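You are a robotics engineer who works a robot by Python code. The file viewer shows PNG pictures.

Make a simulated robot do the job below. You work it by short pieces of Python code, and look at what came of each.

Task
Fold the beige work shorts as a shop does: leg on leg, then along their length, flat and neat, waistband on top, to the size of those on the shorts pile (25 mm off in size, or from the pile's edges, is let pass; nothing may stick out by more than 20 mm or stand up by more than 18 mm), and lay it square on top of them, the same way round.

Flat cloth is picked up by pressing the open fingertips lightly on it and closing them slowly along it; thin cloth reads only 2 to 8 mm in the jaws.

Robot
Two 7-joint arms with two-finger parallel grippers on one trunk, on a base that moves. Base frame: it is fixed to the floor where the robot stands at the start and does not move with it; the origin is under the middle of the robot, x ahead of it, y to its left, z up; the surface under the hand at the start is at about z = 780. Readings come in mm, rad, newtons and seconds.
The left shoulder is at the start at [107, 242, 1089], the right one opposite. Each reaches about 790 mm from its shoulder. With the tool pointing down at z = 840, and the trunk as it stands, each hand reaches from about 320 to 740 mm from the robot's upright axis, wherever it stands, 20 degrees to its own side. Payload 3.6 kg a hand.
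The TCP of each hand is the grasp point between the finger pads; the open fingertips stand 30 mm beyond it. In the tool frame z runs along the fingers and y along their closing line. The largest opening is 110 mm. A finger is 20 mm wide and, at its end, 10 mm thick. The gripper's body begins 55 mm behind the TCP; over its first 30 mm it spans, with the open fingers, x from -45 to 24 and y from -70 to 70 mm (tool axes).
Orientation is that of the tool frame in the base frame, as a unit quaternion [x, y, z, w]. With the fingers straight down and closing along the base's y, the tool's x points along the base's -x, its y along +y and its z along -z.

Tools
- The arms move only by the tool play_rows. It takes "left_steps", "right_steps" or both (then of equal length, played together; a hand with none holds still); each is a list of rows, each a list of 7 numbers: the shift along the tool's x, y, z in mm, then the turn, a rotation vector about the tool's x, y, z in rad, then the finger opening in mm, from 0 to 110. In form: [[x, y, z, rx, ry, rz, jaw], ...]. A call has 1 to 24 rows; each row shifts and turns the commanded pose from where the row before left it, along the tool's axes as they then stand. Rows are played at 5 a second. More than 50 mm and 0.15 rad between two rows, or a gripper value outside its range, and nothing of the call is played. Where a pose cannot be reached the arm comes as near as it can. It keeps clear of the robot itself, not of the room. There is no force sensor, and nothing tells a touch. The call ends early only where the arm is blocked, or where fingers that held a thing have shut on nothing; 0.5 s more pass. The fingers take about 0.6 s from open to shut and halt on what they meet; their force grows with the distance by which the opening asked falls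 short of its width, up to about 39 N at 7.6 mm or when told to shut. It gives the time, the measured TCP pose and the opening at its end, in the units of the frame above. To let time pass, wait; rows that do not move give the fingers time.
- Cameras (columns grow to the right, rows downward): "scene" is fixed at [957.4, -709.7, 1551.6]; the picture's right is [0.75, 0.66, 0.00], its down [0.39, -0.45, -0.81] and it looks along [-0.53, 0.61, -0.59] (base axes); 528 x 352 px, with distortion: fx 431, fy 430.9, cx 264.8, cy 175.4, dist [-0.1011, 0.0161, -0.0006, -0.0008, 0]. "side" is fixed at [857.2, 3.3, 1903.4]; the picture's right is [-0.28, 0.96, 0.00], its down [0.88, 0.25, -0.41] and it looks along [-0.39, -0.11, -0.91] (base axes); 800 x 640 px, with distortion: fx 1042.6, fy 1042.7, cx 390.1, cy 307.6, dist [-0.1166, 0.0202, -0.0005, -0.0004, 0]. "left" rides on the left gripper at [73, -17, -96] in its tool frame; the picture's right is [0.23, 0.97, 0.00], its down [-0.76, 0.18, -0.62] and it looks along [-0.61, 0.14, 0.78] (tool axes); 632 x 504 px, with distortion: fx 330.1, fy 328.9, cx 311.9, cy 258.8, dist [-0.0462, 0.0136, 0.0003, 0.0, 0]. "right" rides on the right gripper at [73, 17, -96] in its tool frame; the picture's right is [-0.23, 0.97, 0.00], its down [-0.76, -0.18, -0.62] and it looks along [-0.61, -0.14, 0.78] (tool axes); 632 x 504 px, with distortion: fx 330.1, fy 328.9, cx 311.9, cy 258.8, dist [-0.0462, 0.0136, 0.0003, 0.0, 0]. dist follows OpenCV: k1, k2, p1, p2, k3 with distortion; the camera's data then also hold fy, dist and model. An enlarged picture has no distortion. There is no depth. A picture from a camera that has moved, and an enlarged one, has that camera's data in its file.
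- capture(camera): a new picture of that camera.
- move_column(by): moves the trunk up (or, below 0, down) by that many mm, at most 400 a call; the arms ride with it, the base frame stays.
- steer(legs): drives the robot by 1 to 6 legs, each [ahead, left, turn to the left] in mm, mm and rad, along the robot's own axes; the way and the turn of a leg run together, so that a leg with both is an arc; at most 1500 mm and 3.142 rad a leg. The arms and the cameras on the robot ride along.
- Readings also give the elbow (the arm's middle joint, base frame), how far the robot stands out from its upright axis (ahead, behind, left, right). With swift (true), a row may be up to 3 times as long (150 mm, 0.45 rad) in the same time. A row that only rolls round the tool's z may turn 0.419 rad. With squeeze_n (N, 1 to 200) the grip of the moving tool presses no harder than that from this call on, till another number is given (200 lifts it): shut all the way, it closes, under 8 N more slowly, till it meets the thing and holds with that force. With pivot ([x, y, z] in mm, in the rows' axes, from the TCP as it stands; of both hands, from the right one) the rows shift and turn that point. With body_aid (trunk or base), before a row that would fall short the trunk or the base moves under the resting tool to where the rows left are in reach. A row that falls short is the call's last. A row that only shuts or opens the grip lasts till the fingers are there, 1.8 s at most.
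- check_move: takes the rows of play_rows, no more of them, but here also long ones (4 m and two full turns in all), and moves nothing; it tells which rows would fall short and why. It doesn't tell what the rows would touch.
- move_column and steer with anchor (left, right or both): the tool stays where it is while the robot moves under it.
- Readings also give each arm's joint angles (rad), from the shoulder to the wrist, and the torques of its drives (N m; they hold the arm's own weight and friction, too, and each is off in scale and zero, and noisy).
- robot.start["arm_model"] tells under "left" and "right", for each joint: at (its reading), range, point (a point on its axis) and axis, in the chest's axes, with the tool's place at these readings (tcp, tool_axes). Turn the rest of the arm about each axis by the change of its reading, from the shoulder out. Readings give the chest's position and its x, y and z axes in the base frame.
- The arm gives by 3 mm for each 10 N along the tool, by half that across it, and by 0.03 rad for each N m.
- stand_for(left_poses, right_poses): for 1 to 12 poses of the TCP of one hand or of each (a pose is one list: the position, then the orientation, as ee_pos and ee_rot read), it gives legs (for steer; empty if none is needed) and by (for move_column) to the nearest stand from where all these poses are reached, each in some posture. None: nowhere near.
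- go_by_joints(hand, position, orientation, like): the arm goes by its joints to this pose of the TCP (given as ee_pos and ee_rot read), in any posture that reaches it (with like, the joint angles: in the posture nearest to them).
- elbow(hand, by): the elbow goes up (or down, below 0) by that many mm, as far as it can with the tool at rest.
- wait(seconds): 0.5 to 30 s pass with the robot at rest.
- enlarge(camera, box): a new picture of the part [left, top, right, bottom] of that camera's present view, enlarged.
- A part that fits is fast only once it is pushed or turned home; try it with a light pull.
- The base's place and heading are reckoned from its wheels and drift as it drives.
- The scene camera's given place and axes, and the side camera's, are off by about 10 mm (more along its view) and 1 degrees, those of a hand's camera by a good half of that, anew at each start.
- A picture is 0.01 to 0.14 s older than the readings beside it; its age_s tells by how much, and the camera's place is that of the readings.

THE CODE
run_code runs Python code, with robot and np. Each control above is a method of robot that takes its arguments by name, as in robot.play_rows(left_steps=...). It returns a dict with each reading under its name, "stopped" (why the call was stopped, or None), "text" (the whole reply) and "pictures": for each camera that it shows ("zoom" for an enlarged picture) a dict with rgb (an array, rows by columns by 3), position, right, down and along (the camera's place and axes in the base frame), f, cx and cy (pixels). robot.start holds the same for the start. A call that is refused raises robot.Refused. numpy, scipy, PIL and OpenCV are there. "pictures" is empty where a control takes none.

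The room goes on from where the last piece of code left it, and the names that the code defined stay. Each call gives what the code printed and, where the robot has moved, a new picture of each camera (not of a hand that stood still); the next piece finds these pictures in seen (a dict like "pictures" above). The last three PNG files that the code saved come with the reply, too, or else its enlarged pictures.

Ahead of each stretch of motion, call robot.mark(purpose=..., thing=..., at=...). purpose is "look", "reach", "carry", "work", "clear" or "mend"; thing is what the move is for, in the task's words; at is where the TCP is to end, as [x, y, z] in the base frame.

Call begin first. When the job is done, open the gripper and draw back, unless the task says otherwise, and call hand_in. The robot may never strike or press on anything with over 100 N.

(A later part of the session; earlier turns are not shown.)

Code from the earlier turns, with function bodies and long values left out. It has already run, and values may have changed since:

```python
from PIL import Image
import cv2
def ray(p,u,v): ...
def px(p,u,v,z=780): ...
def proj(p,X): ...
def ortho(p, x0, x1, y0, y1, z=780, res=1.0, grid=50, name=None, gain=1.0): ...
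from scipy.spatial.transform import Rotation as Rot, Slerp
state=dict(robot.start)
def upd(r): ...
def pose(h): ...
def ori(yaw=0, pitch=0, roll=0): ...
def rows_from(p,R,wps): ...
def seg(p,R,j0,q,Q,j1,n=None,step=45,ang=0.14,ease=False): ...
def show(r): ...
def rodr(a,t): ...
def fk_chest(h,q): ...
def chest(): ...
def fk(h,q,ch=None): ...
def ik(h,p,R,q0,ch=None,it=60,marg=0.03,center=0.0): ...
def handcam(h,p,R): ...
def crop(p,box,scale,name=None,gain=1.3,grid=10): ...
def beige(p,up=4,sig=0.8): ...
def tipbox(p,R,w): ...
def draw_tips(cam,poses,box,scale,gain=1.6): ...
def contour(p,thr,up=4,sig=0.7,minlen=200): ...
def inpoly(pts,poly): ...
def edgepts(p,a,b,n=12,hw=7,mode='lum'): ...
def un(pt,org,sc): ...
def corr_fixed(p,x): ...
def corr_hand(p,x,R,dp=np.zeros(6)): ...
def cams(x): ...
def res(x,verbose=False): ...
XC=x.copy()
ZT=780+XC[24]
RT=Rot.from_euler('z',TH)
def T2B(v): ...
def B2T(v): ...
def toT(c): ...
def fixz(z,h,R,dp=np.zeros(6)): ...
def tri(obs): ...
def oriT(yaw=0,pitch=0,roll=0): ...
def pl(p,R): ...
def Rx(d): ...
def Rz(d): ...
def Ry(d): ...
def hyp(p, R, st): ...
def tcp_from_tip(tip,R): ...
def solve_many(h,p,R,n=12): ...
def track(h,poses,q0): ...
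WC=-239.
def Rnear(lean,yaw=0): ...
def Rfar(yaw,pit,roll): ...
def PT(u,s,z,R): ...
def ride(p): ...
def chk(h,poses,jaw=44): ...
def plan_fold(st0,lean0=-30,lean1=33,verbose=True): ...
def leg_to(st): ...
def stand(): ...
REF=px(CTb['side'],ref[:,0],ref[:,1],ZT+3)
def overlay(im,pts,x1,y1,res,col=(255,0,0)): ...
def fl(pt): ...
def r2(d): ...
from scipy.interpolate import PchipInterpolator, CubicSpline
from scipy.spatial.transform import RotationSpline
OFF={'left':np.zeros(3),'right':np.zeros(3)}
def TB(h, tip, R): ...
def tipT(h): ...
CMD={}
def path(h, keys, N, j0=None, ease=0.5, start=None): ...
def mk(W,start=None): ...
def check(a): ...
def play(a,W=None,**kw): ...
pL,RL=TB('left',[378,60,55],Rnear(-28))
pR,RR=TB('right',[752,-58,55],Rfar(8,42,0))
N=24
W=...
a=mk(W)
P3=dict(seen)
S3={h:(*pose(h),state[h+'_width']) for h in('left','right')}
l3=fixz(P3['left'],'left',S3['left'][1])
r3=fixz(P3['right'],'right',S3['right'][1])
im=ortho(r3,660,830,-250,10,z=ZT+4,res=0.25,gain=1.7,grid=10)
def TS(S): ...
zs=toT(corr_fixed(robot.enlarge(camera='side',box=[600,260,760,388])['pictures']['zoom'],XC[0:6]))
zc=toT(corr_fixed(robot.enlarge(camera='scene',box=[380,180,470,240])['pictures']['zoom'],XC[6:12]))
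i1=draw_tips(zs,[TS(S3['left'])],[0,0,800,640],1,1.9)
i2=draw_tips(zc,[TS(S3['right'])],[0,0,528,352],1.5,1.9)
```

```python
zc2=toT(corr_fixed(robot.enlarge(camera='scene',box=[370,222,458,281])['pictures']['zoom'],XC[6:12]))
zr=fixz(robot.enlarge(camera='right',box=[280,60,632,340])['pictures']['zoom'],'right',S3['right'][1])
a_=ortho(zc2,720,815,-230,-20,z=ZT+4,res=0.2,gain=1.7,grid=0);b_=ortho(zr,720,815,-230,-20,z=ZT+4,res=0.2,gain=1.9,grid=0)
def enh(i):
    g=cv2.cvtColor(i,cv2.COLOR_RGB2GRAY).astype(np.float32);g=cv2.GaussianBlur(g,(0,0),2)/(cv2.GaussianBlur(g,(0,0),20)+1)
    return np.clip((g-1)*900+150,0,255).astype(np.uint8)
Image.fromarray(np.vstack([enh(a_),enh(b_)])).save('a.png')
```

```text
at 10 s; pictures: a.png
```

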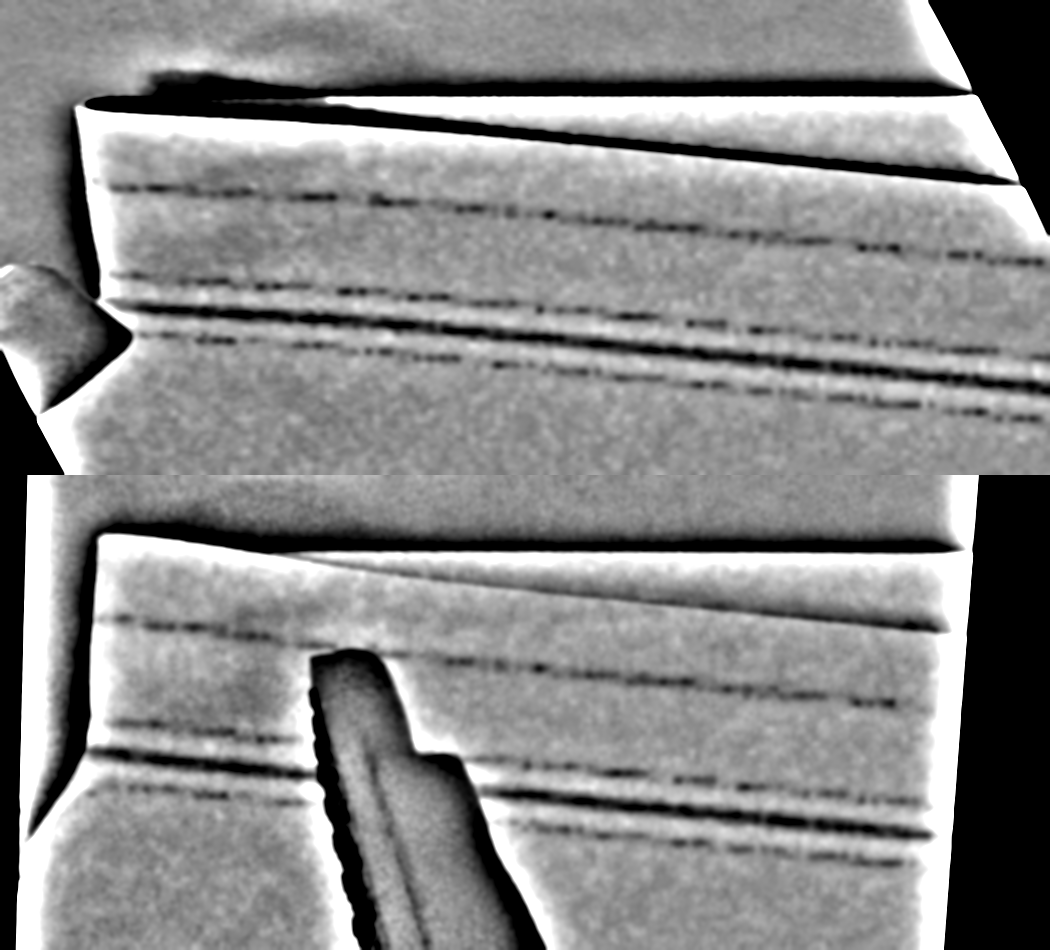

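```python
RLn=Rnear(-28);RRf=Rfar(8,42,0)
kL=TB('left',[353,54,2.5],RLn);kR=TB('right',[779,-57,9.5],RRf)
N=7
W={'left':path('left',[(0.55,*TB('left',[358,55,20],RLn),44),(1,*kL,44)],N,ease=0.6),
   'right':path('right',[(0.55,*TB('right',[774,-57,26],RRf),44),(1,*kR,44)],N,ease=0.6)}
a=mk(W)
for h in W: print(track(h,[W[h][-1][:2]],state[h+'_joint angles']))
if check(a):
    robot.mark(purpose='reach',thing='beige work shorts (left hem corner and left waist corner)',at=[float(v) for v in kL[0]])
    r=play(a,W)
```

```text
left 7 max step 13.0 0.001
right 7 max step 11.6 0.001
[(array([ 1.24,  1.22, -1.44,  2.47,  1.61, -1.18, -0.01]), np.float64(0.0), np.float64(0.0), array([ 138.,  473., 1020.]))]
[(array([ 1.58, -0.35, -1.72,  0.29, -2.27,  0.84,  0.51]), np.float64(0.2), np.float64(0.2), array([ 427., -113., 1020.]))]
every row is in reach
stopped None t 11.8 chest [115.9, -69.2, 1094.5]
left tip [353.2  53.6   5.8] width 42.8 q [1.262, 1.227, -1.449, 2.471, 1.616, -1.173, -0.009] tau [7.85, 4.41, 2.2, 2.91, 0.14, -0.12, -0.19]
   off from aim [ 0.2 -0.3  3.2] [-0.004 -0.    -0.001]
right tip [777.8 -56.5  13.7] width 43.7 q [1.569, -0.319, -1.587, 0.342, -2.424, 0.885, 0.515] tau [13.0, -1.91, 1.57, -0.21, 0.45, 0.13, 0.01]
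   off from aim [-1.2  0.4  4.1] [ 0.004 -0.003  0.002]
at 12 s; pictures: scene, right, left, side
```

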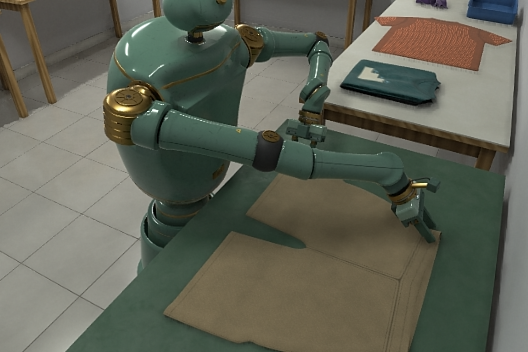

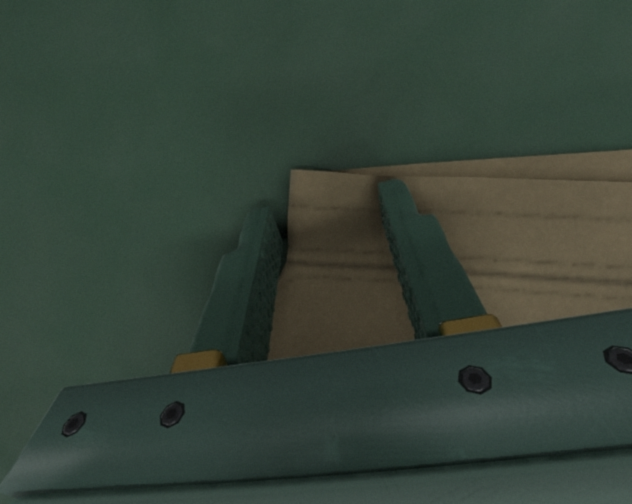

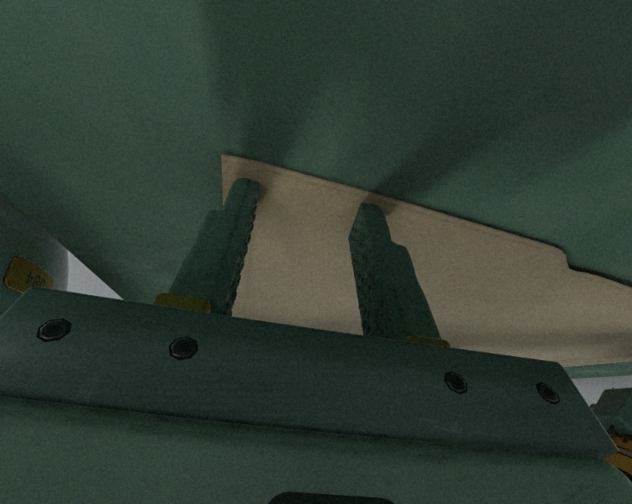

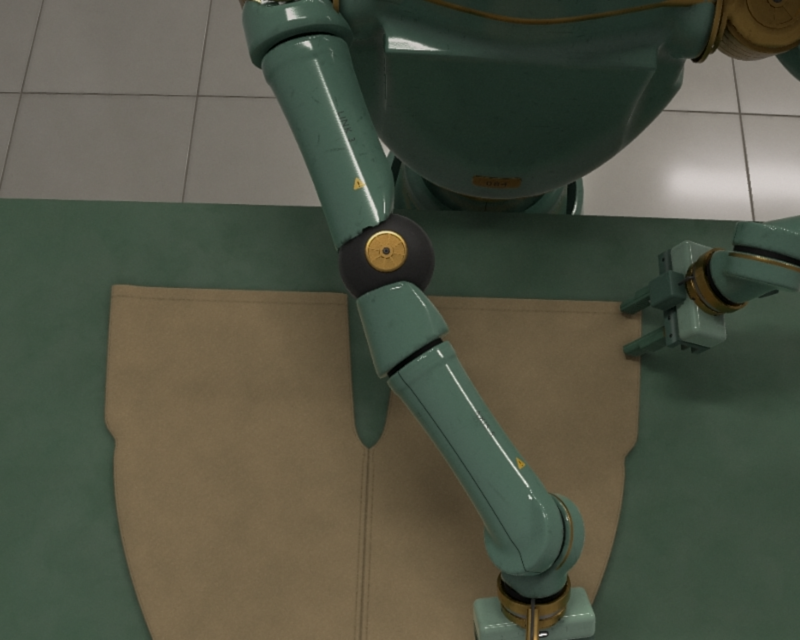

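```python
def pinch(h,j0,js,fix,dz=0.0,jend=5):
    # fix=+1: the finger on tool +y stays put, -1: the other one, 0: symmetric
    p,R=CMD[h];out=[]
    for j in js:
        out.append((p+R.apply([0,fix*(j0-max(j,jend))/2,0])+[0,0,dz],R,j))
    return out
print(B2T(CMD['left'][1].apply([0,1,0])),B2T(CMD['right'][1].apply([0,1,0])))
js=[40,36,32,28,24,20,16,12,6,0,0,0]
W={'left':pinch('left',44,js,+1),'right':pinch('right',44,js,+1)}
a=mk(W,start=CMD)
robot.mark(purpose='work',thing='beige work shorts (pinch the left corners)',at=[float(v) for v in W['left'][-1][0]])
r=play(a,W)
zl=robot.enlarge(camera='left',box=[190,110,430,302]);zr=robot.enlarge(camera='right',box=[220,100,460,292]);zs=robot.enlarge(camera='side',box=[540,260,700,388])
```

```text
[ 1.  0. -0.] [ 0.139 -0.99   0.   ]
left 12 max step 3.0 0.0
right 12 max step 3.0 0.0
stopped None t 14.8 chest [116.2, -69.1, 1094.1]
left tip [371.2  53.9   5.7] width 4.0 q [1.283, 1.197, -1.435, 2.412, 1.67, -1.189, -0.049] tau [8.66, 5.97, 2.65, 2.01, -0.21, -0.3, -0.08]
   off from aim [-1.3 -0.2  3.2] [ 0.001 -0.002 -0.006]
right tip [780.5 -74.   14.1] width 7.4 q [1.58, -0.211, -1.616, 0.511, -2.463, 0.918, 0.585] tau [14.27, -0.09, 1.77, -1.28, 0.07, 0.41, -0.07]
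   off from aim [-1.4  2.2  4.4] [ 0.005 -0.007  0.002]
at 15 s; pictures: scene, right, left, side, 060_zoom.png, 061_zoom.png, 062_zoom.png
```

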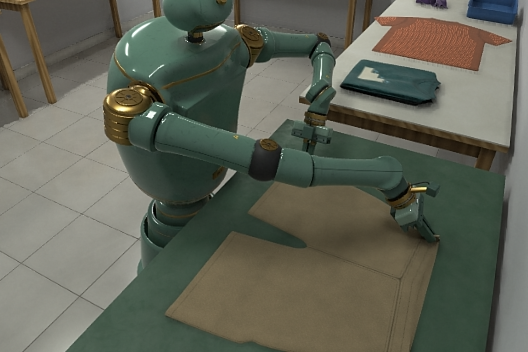

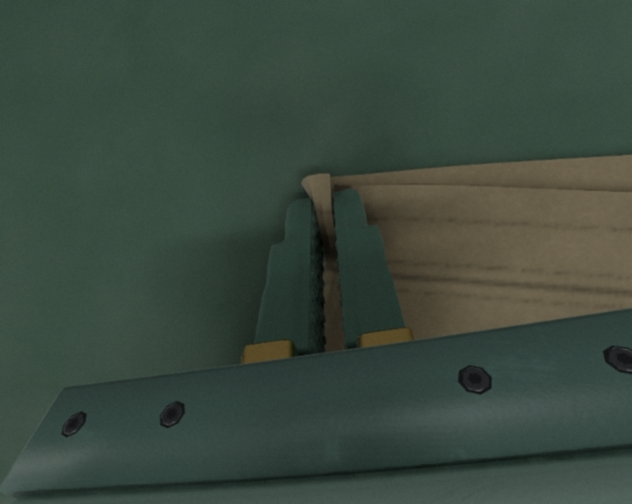

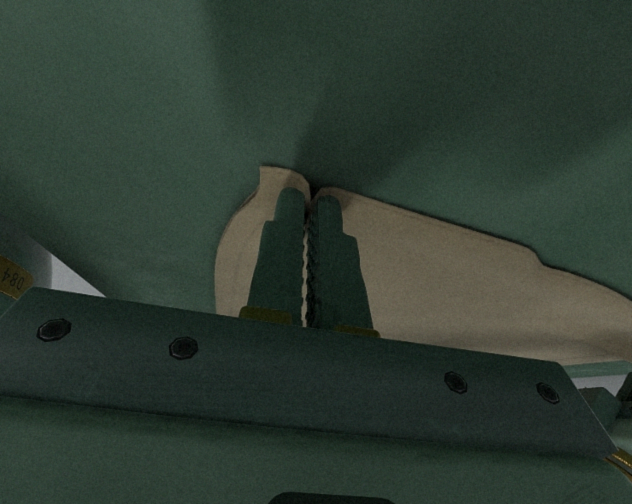

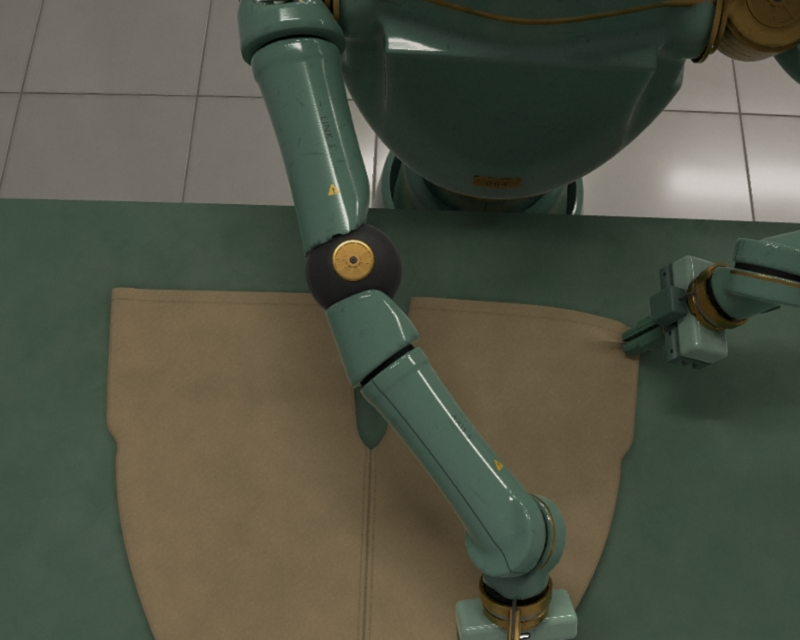

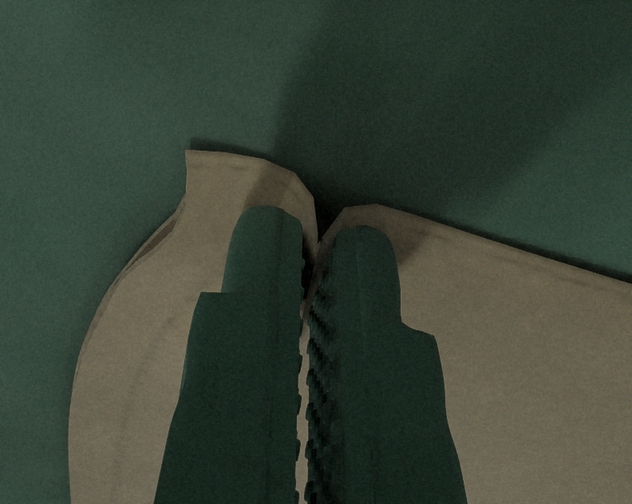

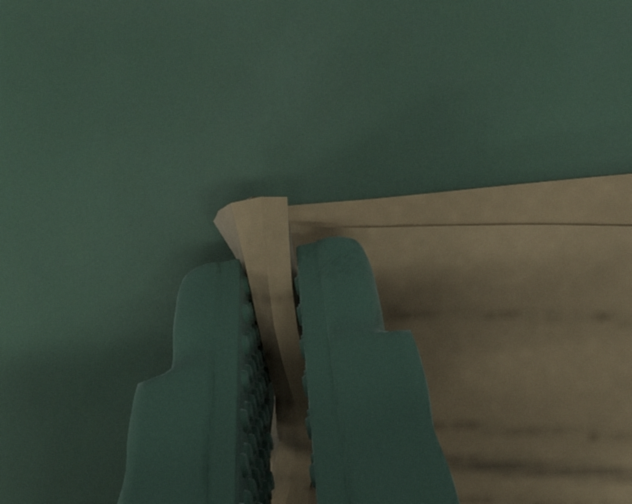

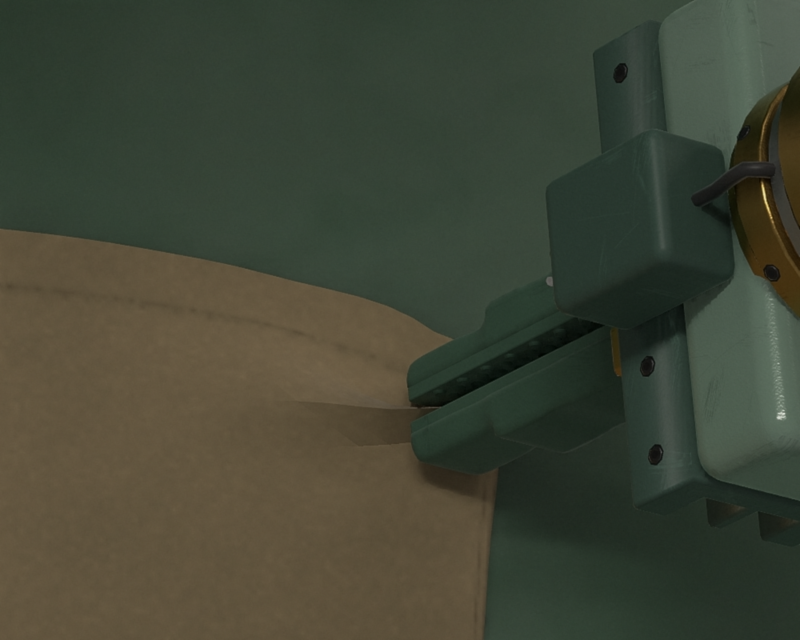

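```python
OFF={'left':np.array([-2,-3.5,-1.]),'right':np.array([4,1.5,4.])}
def K(h,u,s,z,R): return TB(h,[u,WC-s,z],R)
N=16
W={'left':path('left',[(0.3,*K('left',374,-280,68,Rnear(-16,-1)),0),(0.65,*K('left',375,-234,146,Rnear(6,-3)),0),(1,*K('left',375,-177,200,Rnear(28,-5)),0)],N,start=CMD['left']),
   'right':path('right',[(0.3,*K('right',775,-160,36,Rfar(7,42,5)),0),(0.65,*K('right',774,-150,64,Rfar(4,42,14)),0),(1,*K('right',772,-138,84,Rfar(0,42,22)),0)],N,start=CMD['right'])}
a=mk(W,start=CMD)
for h in W:
    for o in track(h,[(p,R) for p,R,_ in W[h]][3::4],state[h+'_joint angles']): print(h,*o)
if check(a):
    robot.mark(purpose='work',thing='beige work shorts (fold leg on leg)',at=[float(v) for v in W['left'][-1][0]])
    r=play(a,W)
```

```text
left 16 max step 23.0 0.094
right 16 max step 7.1 0.04
left [ 1.45  1.08 -1.42  2.46  1.83 -1.47  0.23] 0.0 0.0 [ 188.  461. 1033.]
left [ 1.89  0.72 -1.54  2.39  2.23 -1.83  0.68] 0.0 0.0 [ 294.  403. 1108.]
left [ 2.27  0.27 -1.72  2.1   2.63 -1.97  0.8 ] 0.0 0.0 [ 346.  283. 1220.]
left [ 2.44  0.01 -1.83  1.87  2.83 -2.06  0.74] 7.1 7.1 [ 341.  201. 1267.]
right [ 1.63 -0.15 -1.68  0.62 -2.38  0.92  0.66] 0.0 0.0 [ 462. -167. 1031.]
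right [ 1.69 -0.03 -1.69  0.8  -2.34  0.9   0.8 ] 0.0 0.0 [ 478. -198. 1048.]
right [ 1.74  0.06 -1.72  0.92 -2.27  0.85  0.95] 0.0 0.0 [ 488. -226. 1061.]
right [ 1.75  0.11 -1.71  0.98 -2.26  0.84  1.03] 0.0 0.0 [ 491. -240. 1066.]
every row is in reach
stopped None t 18.6 chest [117.9, -68.8, 1094.1]
left tip [377.2 -62.3 200.4] width 3.1 q [2.461, -0.003, -1.829, 1.876, 2.859, -2.051, 0.742] tau [15.6, 5.79, 3.71, -1.35, 0.1, -0.33, -0.12]
   off from aim [ 1.9 -0.1  0.5] [-0.005 -0.012 -0.004]
right tip [ 771.7 -101.5   82.9] width 4.1 q [1.634, 0.115, -1.463, 1.0, -2.461, 0.972, 0.904] tau [20.4, -1.36, 5.85, 0.62, -0.31, -0.74, -0.07]
   off from aim [-0.2 -0.5 -1.1] [0.001 0.002 0.   ]
at 19 s; pictures: scene, right, left, side
```

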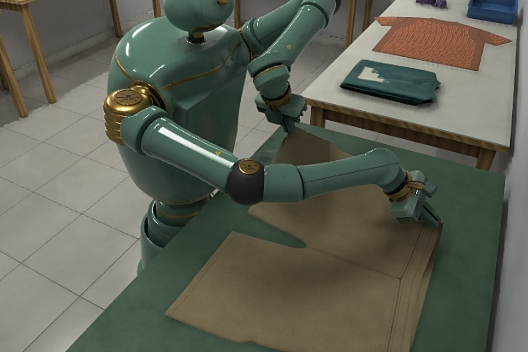

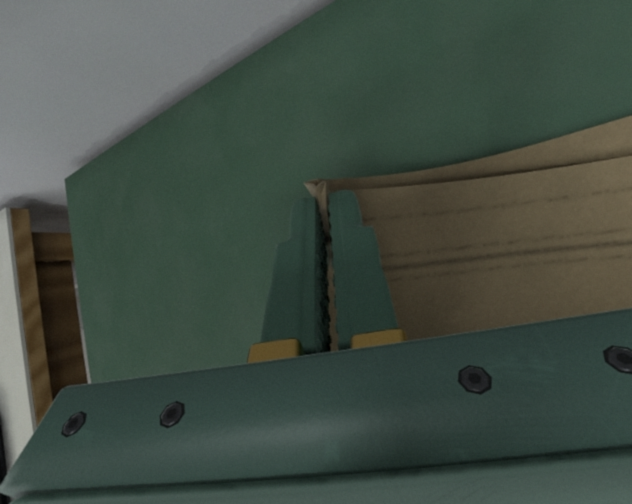

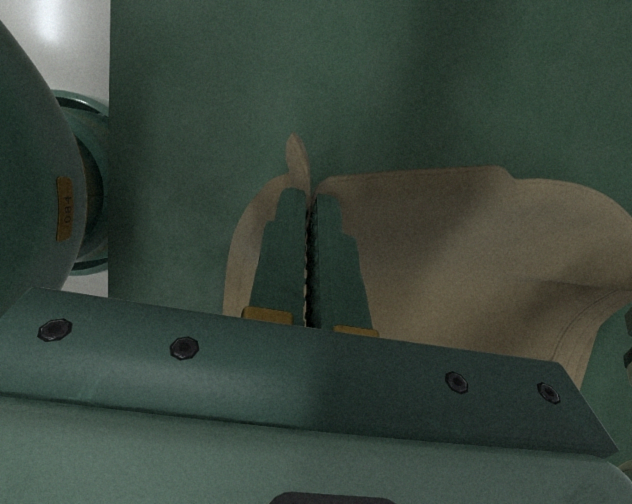

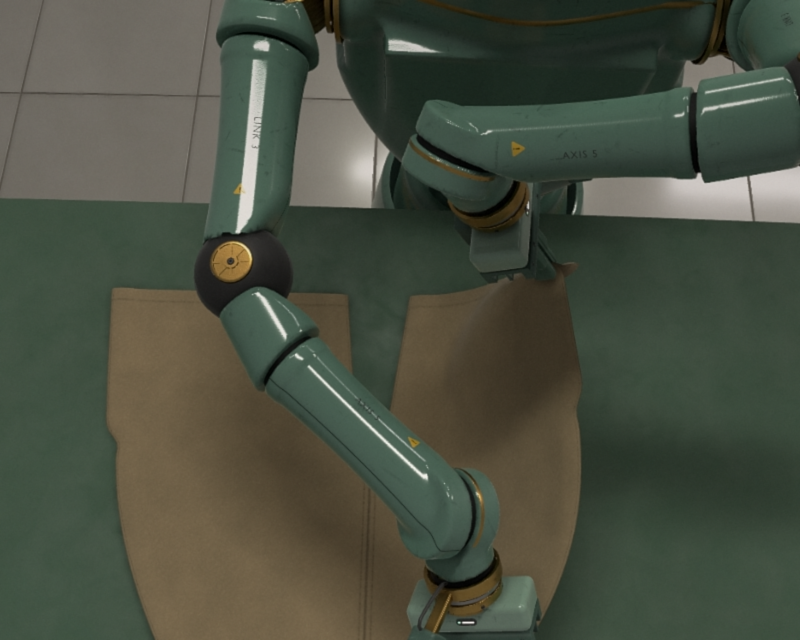

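```python
st=stand();print(st)
Dg=10.5
def after(p,stn):
    d=np.array(p,float)-[st[0],st[1],0]
    return Rz(stn[2]-st[2]).apply(d)+[stn[0],stn[1],0]
stn=(8,-508,st[2]+Dg)
for h in('left','right'):
    t=after(tipT(h),stn);print(h,t.round(),'s',(WC-t[1]).round())
leg=leg_to(stn);print(leg)
robot.mark(purpose='work',thing='beige work shorts (fold leg on leg)',at=[float(v) for v in T2B(after(B2T(pose('left')[0]),stn))])
r=upd(robot.steer(legs=[leg]));print(r['stopped'],r['t'],stand(),tipT('left').round(1),tipT('right').round(1),r['left_width'],r['right_width'])
```

```text
[  6.8 -94.3  -2.2]
left [ 366. -409.  200.] s 170.0
right [ 761. -376.   83.] s 137.0
[-20.923515305764504, -413.7071292395408, 0.18268812646616492]
None 21.7 [  15.  -512.3    8.1] [ 368.9 -416.4  200.4] [ 763.3 -382.3   83.5] 3.1 4.1
at 22 s; pictures: scene, right, left, side
```

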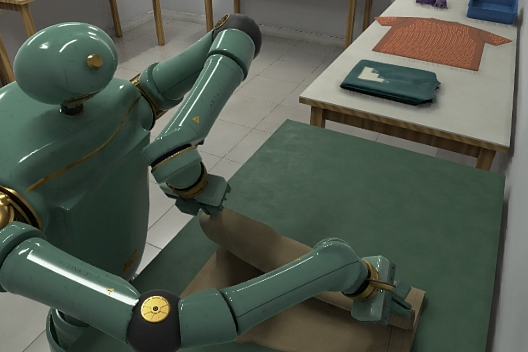

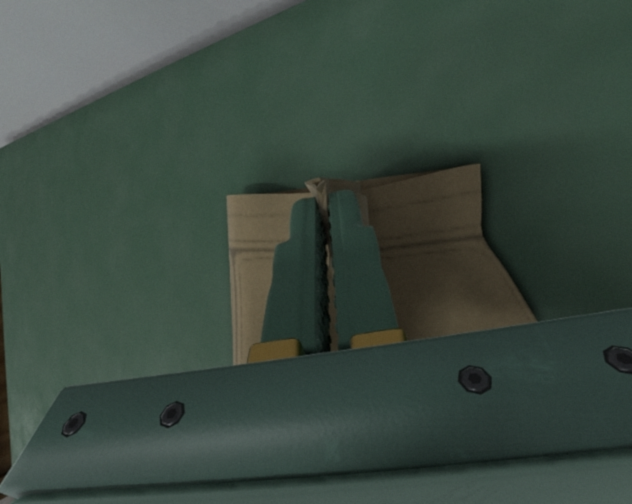

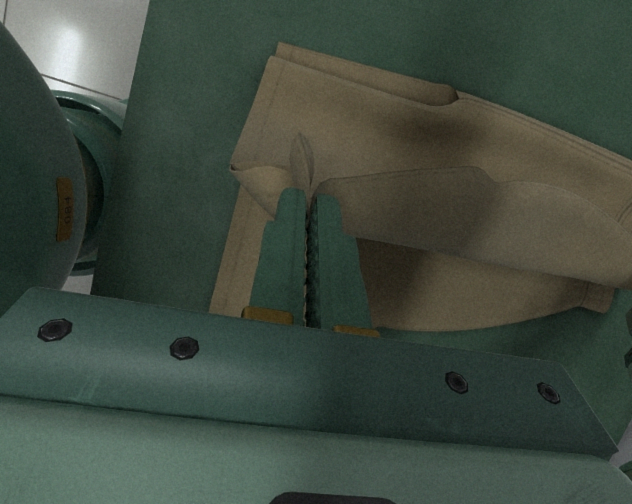

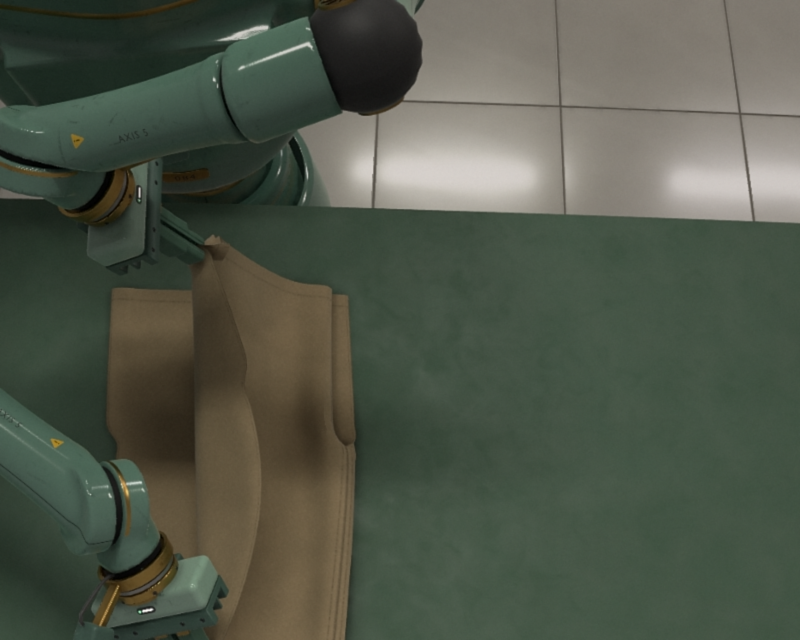

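```python
P4=dict(seen);S4={h:(*pose(h),state[h+'_width']) for h in('left','right')}
def side_zoom(box): return toT(corr_fixed(robot.enlarge(camera='side',box=box)['pictures']['zoom'],XC[0:6]))
def scene_zoom(box): return toT(corr_fixed(robot.enlarge(camera='scene',box=box)['pictures']['zoom'],XC[6:12]))
zs=side_zoom([0,200,550,640])
im=ortho(zs,230,730,-620,-180,z=ZT+4,res=0.5,gain=1.7,grid=25)
Image.fromarray(overlay(im,REF[::3],730,-180,0.5)).save('a.png')
zc=scene_zoom([170,170,440,352]);crop(zc,[0,0,528,352],2,'b.png',1.8)
zl=robot.enlarge(camera='left',box=[200,20,632,365])['pictures']['zoom'];crop(zl,[0,0,632,504],1.8,'c.png',2.0);
```

```text
at 23 s; pictures: a.png, b.png, c.png
```

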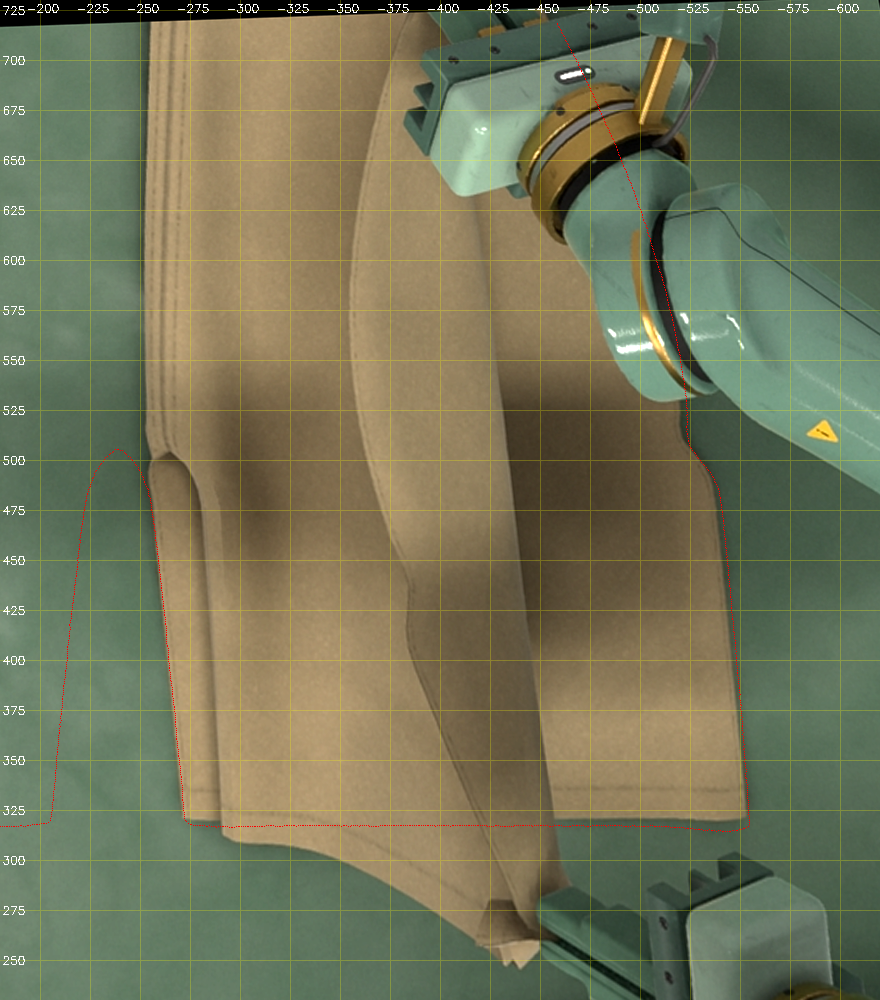

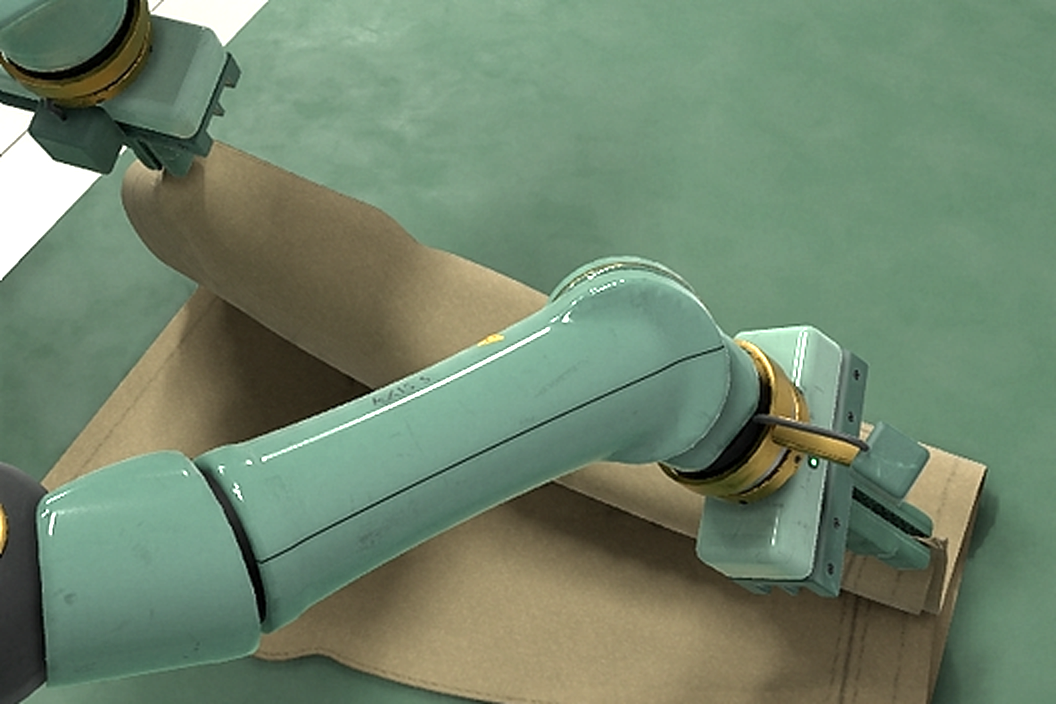

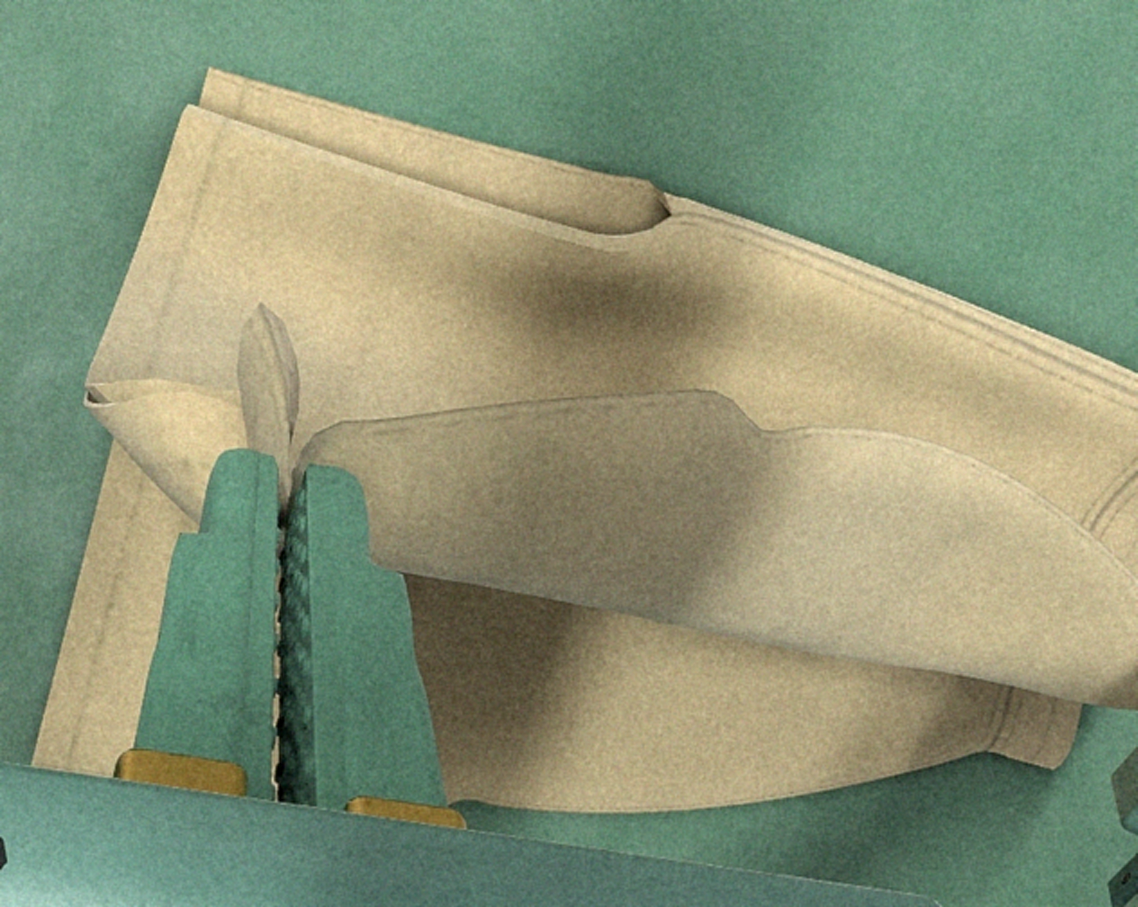

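```python
def outline(c,thr=-0.005,z=3,poly=None):
    pts=np.vstack(contour(c,thr,up=2,sig=0.8,minlen=100))
    X=px(c,pts[:,0],pts[:,1],ZT+z)
    return X
O4=outline(zs)
def handT(h,pic,S=None,off=None):
    S=S or (*pose(h),0)
    off=OFF[h] if off is None else off
    return fixz(pic,h,S[1],np.concatenate([-T2B(off),np.zeros(3)]))
l4=handT('left',P4['left']);r4=handT('right',P4['right'])
im=ortho(l4,180,860,-620,-180,z=ZT+3,res=0.7,gain=1.9,grid=25)
Image.fromarray(overlay(im,O4[::2],860,-180,0.7)).save('a.png')
im=ortho(r4,660,960,-560,-200,z=ZT+4,res=0.4,gain=1.9,grid=20)
Image.fromarray(overlay(im,O4[::2],960,-200,0.4)).save('b.png')
im=ortho(zc,660,960,-560,-200,z=ZT+4,res=0.4,gain=1.9,grid=20,name='c.png')
```

```text
at 23 s; pictures: a.png, b.png, c.png
```

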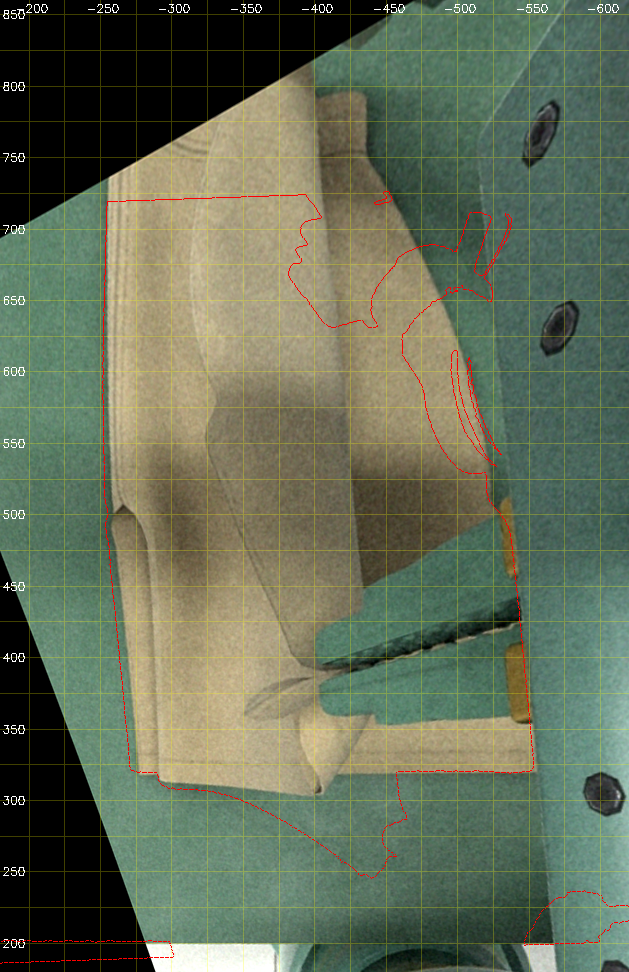

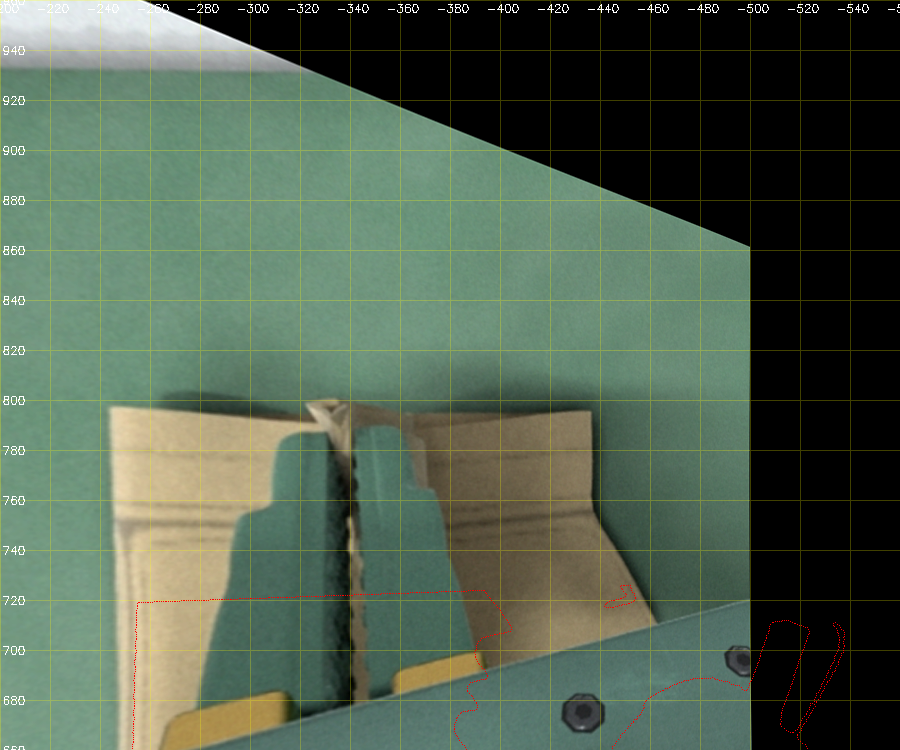

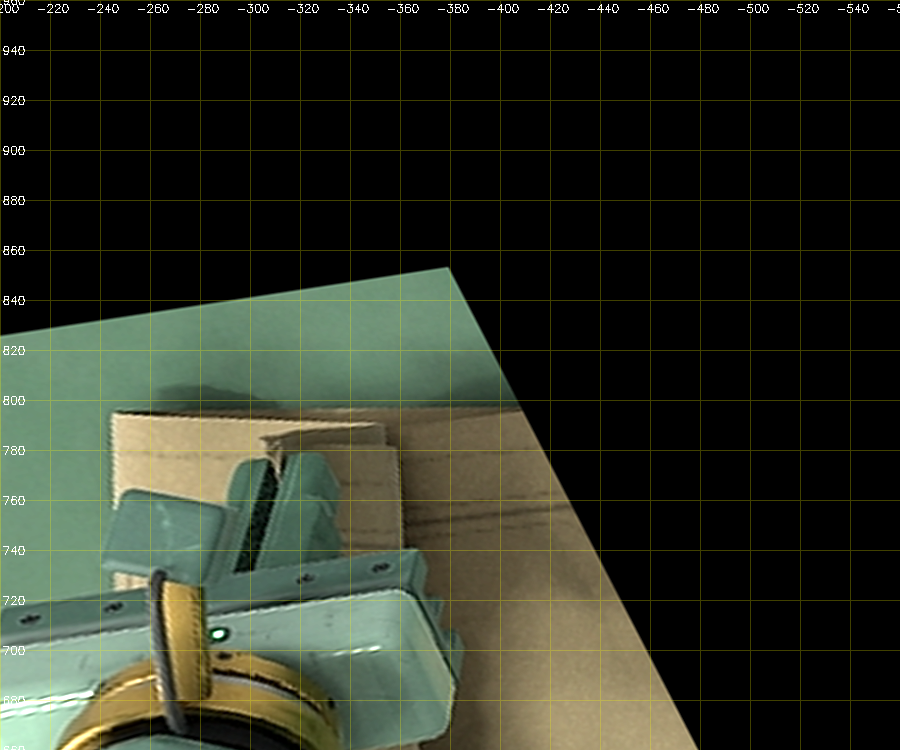

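```python
CMD['left']=pose('left');CMD['right']=pose('right')
N=24
W={'left':path('left',[(0.22,*K('left',373,105,256,Rnear(30,3)),0),(0.5,*K('left',374,14,297,Rnear(32,0)),0),(0.66,*K('left',375,22,262,Rnear(34,0)),0),(0.82,*K('left',376,52,226,Rnear(35,0)),0),(1,*K('left',377,92,186,Rnear(36,0)),0)],N,ease=0.3),
   'right':path('right',[(0.22,*K('right',767,95,132,Rfar(12,44,32)),0),(0.5,*K('right',768,32,172,Rfar(14,46,44)),0),(0.66,*K('right',769,38,142,Rfar(13,46,42)),0),(0.82,*K('right',771,62,111,Rfar(10,44,38)),0),(1,*K('right',772,97,76,Rfar(6,42,34)),0)],N,ease=0.3)}
a=mk(W)
for h in W:
    for o in track(h,[(p,R) for p,R,_ in W[h]][3::4],state[h+'_joint angles']): print(h,*o)
ok=check(a)
```

```text
left 24 max step 21.3 0.011
right 24 max step 15.2 0.047
left [ 2.48  0.19 -1.78  1.95  2.83 -2.17  0.75] 20.0 20.0 [ 363. -105. 1275.]
left [ 2.94  0.21 -2.19  2.08  2.83 -1.79  0.15] 18.8 18.8 [ 266. -133. 1361.]
left [ 2.94  0.38 -2.19  2.1   2.83 -1.97  0.15] 14.0 16.1 [ 242.  -88. 1351.]
left [ 2.82  0.31 -2.14  2.12  2.82 -1.99  0.3 ] 0.1 4.8 [ 281.  -95. 1337.]
left [ 2.64  0.22 -2.04  2.1   2.78 -2.02  0.48] 0.0 0.0 [ 332. -106. 1307.]
left [ 2.53  0.11 -2.02  2.05  2.74 -2.    0.57] 0.0 0.0 [ 367. -130. 1286.]
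right [ 1.66  0.09 -1.5   1.01 -2.5   0.85  1.09] 0.0 0.0 [ 615. -557. 1044.]
right [ 1.71  0.02 -1.54  0.95 -2.52  0.69  1.33] 0.0 0.0 [ 607. -536. 1057.]
right [ 1.7  -0.09 -1.52  0.81 -2.54  0.55  1.45] 0.0 0.0 [ 590. -507. 1055.]
right [ 1.68 -0.09 -1.59  0.79 -2.53  0.54  1.47] 0.0 0.0 [ 589. -507. 1046.]
right [ 1.69 -0.05 -1.67  0.81 -2.41  0.59  1.4 ] 0.0 0.0 [ 596. -518. 1048.]
right [ 1.69 -0.01 -1.73  0.85 -2.36  0.63  1.39] 0.0 0.0 [ 602. -530. 1046.]
left hand would fall short: row 1, 2, 3, 4, 5, 6, 8 (row 1: joint 5 at its end (1 is at the shoulder); short by 6.0 mm and 0.0 rad; another posture of the arm reaches the last pose; with body_aid the robot looks for a place from which the rows are in reach)
at 23 s; pictures: scene, side
```

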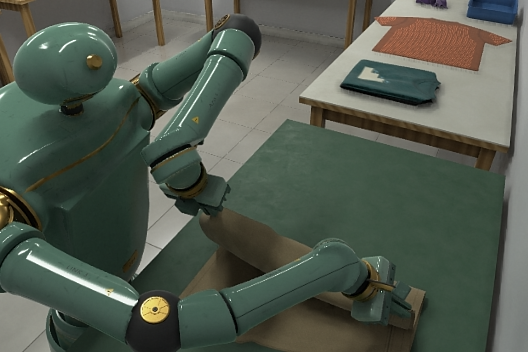

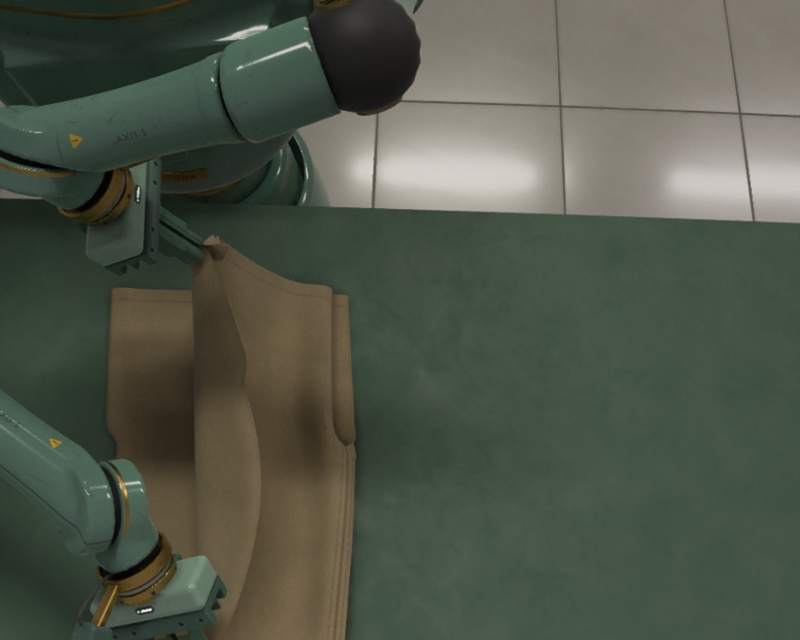

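```python
def Lpath(l1,l2,l3,pit):
    f=lambda lean,yaw,pp: Ry(-pp)*Rnear(lean,yaw)
    return path('left',[(0.22,*K('left',373,105,256,f(l1,3,pit*0.8)),0),(0.5,*K('left',374,14,297,f(l2,0,pit)),0),(0.66,*K('left',375,22,262,f(l2+4,0,pit)),0),(0.82,*K('left',376,52,226,f(l3-5,0,pit*0.6)),0),(1,*K('left',377,92,186,f(l3,0,0)),0)],N,ease=0.3)
for v in[(22,15,32,0),(26,26,34,-8),(26,26,34,8),(20,10,30,0)]:
    w=Lpath(*v);print(v,robot.check_move(left_steps=rows_from(*pose('left'),w))['text'].split('\nat ')[0])
    print([ (o[0][4],o[0][0],o[1]) for o in track('left',[(p,R) for p,R,_ in w][3::4],state['left_joint angles'])])
```

```text
(22, 15, 32, 0) left hand would fall short: row 4, 6, 8 (row 4: joint 5 at its end (1 is at the shoulder); short by 16.0 mm and 0.017 rad; another posture of the arm reaches the last pose; with body_aid the robot looks for a place from which the rows are in reach)
[(np.float64(2.83), np.float64(2.8), np.float64(12.2)), (np.float64(2.83), np.float64(2.91), np.float64(19.6)), (np.float64(2.83), np.float64(2.94), np.float64(11.3)), (np.float64(2.79), np.float64(2.77), np.float64(0.1)), (np.float64(2.75), np.float64(2.61), np.float64(0.0)), (np.float64(2.72), np.float64(2.5), np.float64(0.0))]
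(26, 26, 34, -8) left hand would fall short: row 1, 2, 3, 4, 5, 6, 7, 8, 10 (row 1: joint 5 at its end (1 is at the shoulder); short by 8.0 mm and 0.017 rad; another posture of the arm reaches the last pose; with body_aid the robot looks for a place from which the rows are in reach)
[(np.float64(2.83), np.float64(2.47), np.float64(29.1)), (np.float64(2.83), np.float64(2.94), np.float64(32.2)), (np.float64(2.83), np.float64(2.94), np.float64(29.5)), (np.float64(2.83), np.float64(2.75), np.float64(20.9)), (np.float64(2.79), np.float64(2.71), np.float64(0.1)), (np.float64(2.72), np.float64(2.56), np.float64(0.0))]
(26, 26, 34, 8) every row is in reach
[(np.float64(2.83), np.float64(2.67), np.float64(0.8)), (np.float64(2.83), np.float64(2.81), np.float64(0.2)), (np.float64(2.83), np.float64(2.84), np.float64(0.1)), (np.float64(2.75), np.float64(2.7), np.float64(0.0)), (np.float64(2.72), np.float64(2.57), np.float64(0.0)), (np.float64(2.74), np.float64(2.49), np.float64(0.0))]
(20, 10, 30, 0) left hand would fall short: row 5, 7, 9 (row 5: joint 5 at its end (1 is at the shoulder); short by 18.0 mm and 0.017 rad; another posture of the arm reaches the last pose; with body_aid the robot looks for a place from which the rows are in reach)
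[(np.float64(2.83), np.float64(2.68), np.float64(7.2)), (np.float64(2.83), np.float64(2.94), np.float64(11.8)), (np.float64(2.83), np.float64(2.94), np.float64(11.1)), (np.float64(2.78), np.float64(2.74), np.float64(0.1)), (np.float64(2.74), np.float64(2.59), np.float64(0.0)), (np.float64(2.7), np.float64(2.5), np.float64(0.0))]
at 23 s; pictures: scene, side
```

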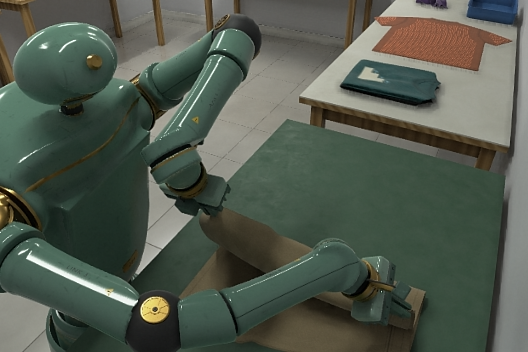

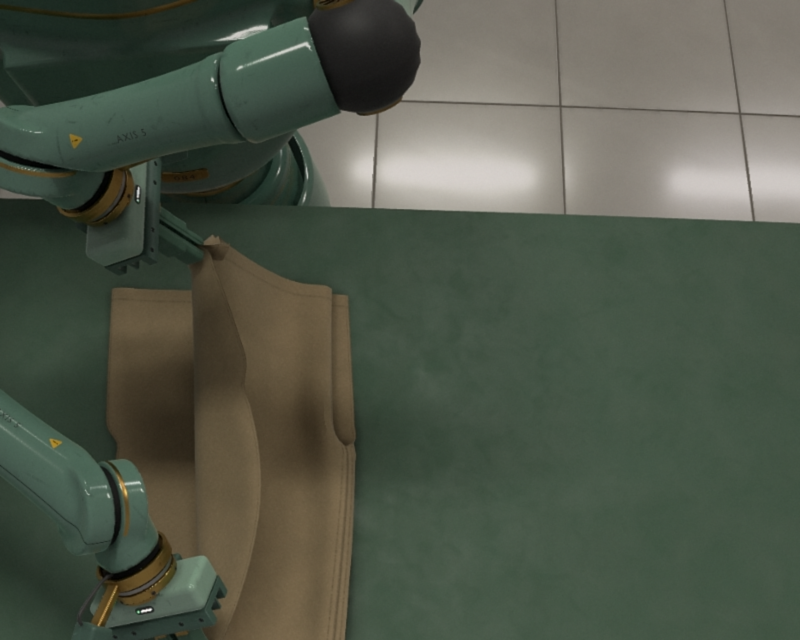

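```python
fL=lambda lean,yaw,pp: Ry(-pp)*Rnear(lean,yaw)
N=12
W={'left':path('left',[(0.45,*K('left',373,105,256,fL(28,3,8)),0),(1,*K('left',374,14,295,fL(32,0,11)),0)],N,ease=0.6),
   'right':path('right',[(0.45,*K('right',767,95,132,Rfar(12,44,32)),0),(1,*K('right',768,32,170,Rfar(14,46,44)),0)],N,ease=0.6)}
a=mk(W)
if check(a):
    robot.mark(purpose='mend',thing='beige work shorts (top leg drawn too far over)',at=[float(v) for v in W['left'][-1][0]])
    r=play(a,W)
```

```text
left 12 max step 21.0 0.031
right 12 max step 14.7 0.05
every row is in reach
stopped None t 26.1 chest [218.9, -460.8, 1094.1]
left tip [ 372.7 -253.9  295.6] width 3.1 q [2.766, 0.508, -1.895, 2.201, 2.862, -2.262, 0.6] tau [12.8, -0.26, 2.66, -2.8, -0.13, -0.47, -0.07]
   off from aim [-1.4 -0.9  0.6] [ 0.002 -0.003 -0.001]
right tip [ 767.4 -272.2  170.1] width 4.1 q [1.583, -0.103, -1.253, 0.82, -2.679, 0.637, 1.241] tau [20.36, -1.24, 4.82, 2.03, -0.39, -0.84, -0.06]
   off from aim [-0.6 -1.2  0. ] [ 0.002 -0.003  0.   ]
at 26 s; pictures: scene, right, left, side
```

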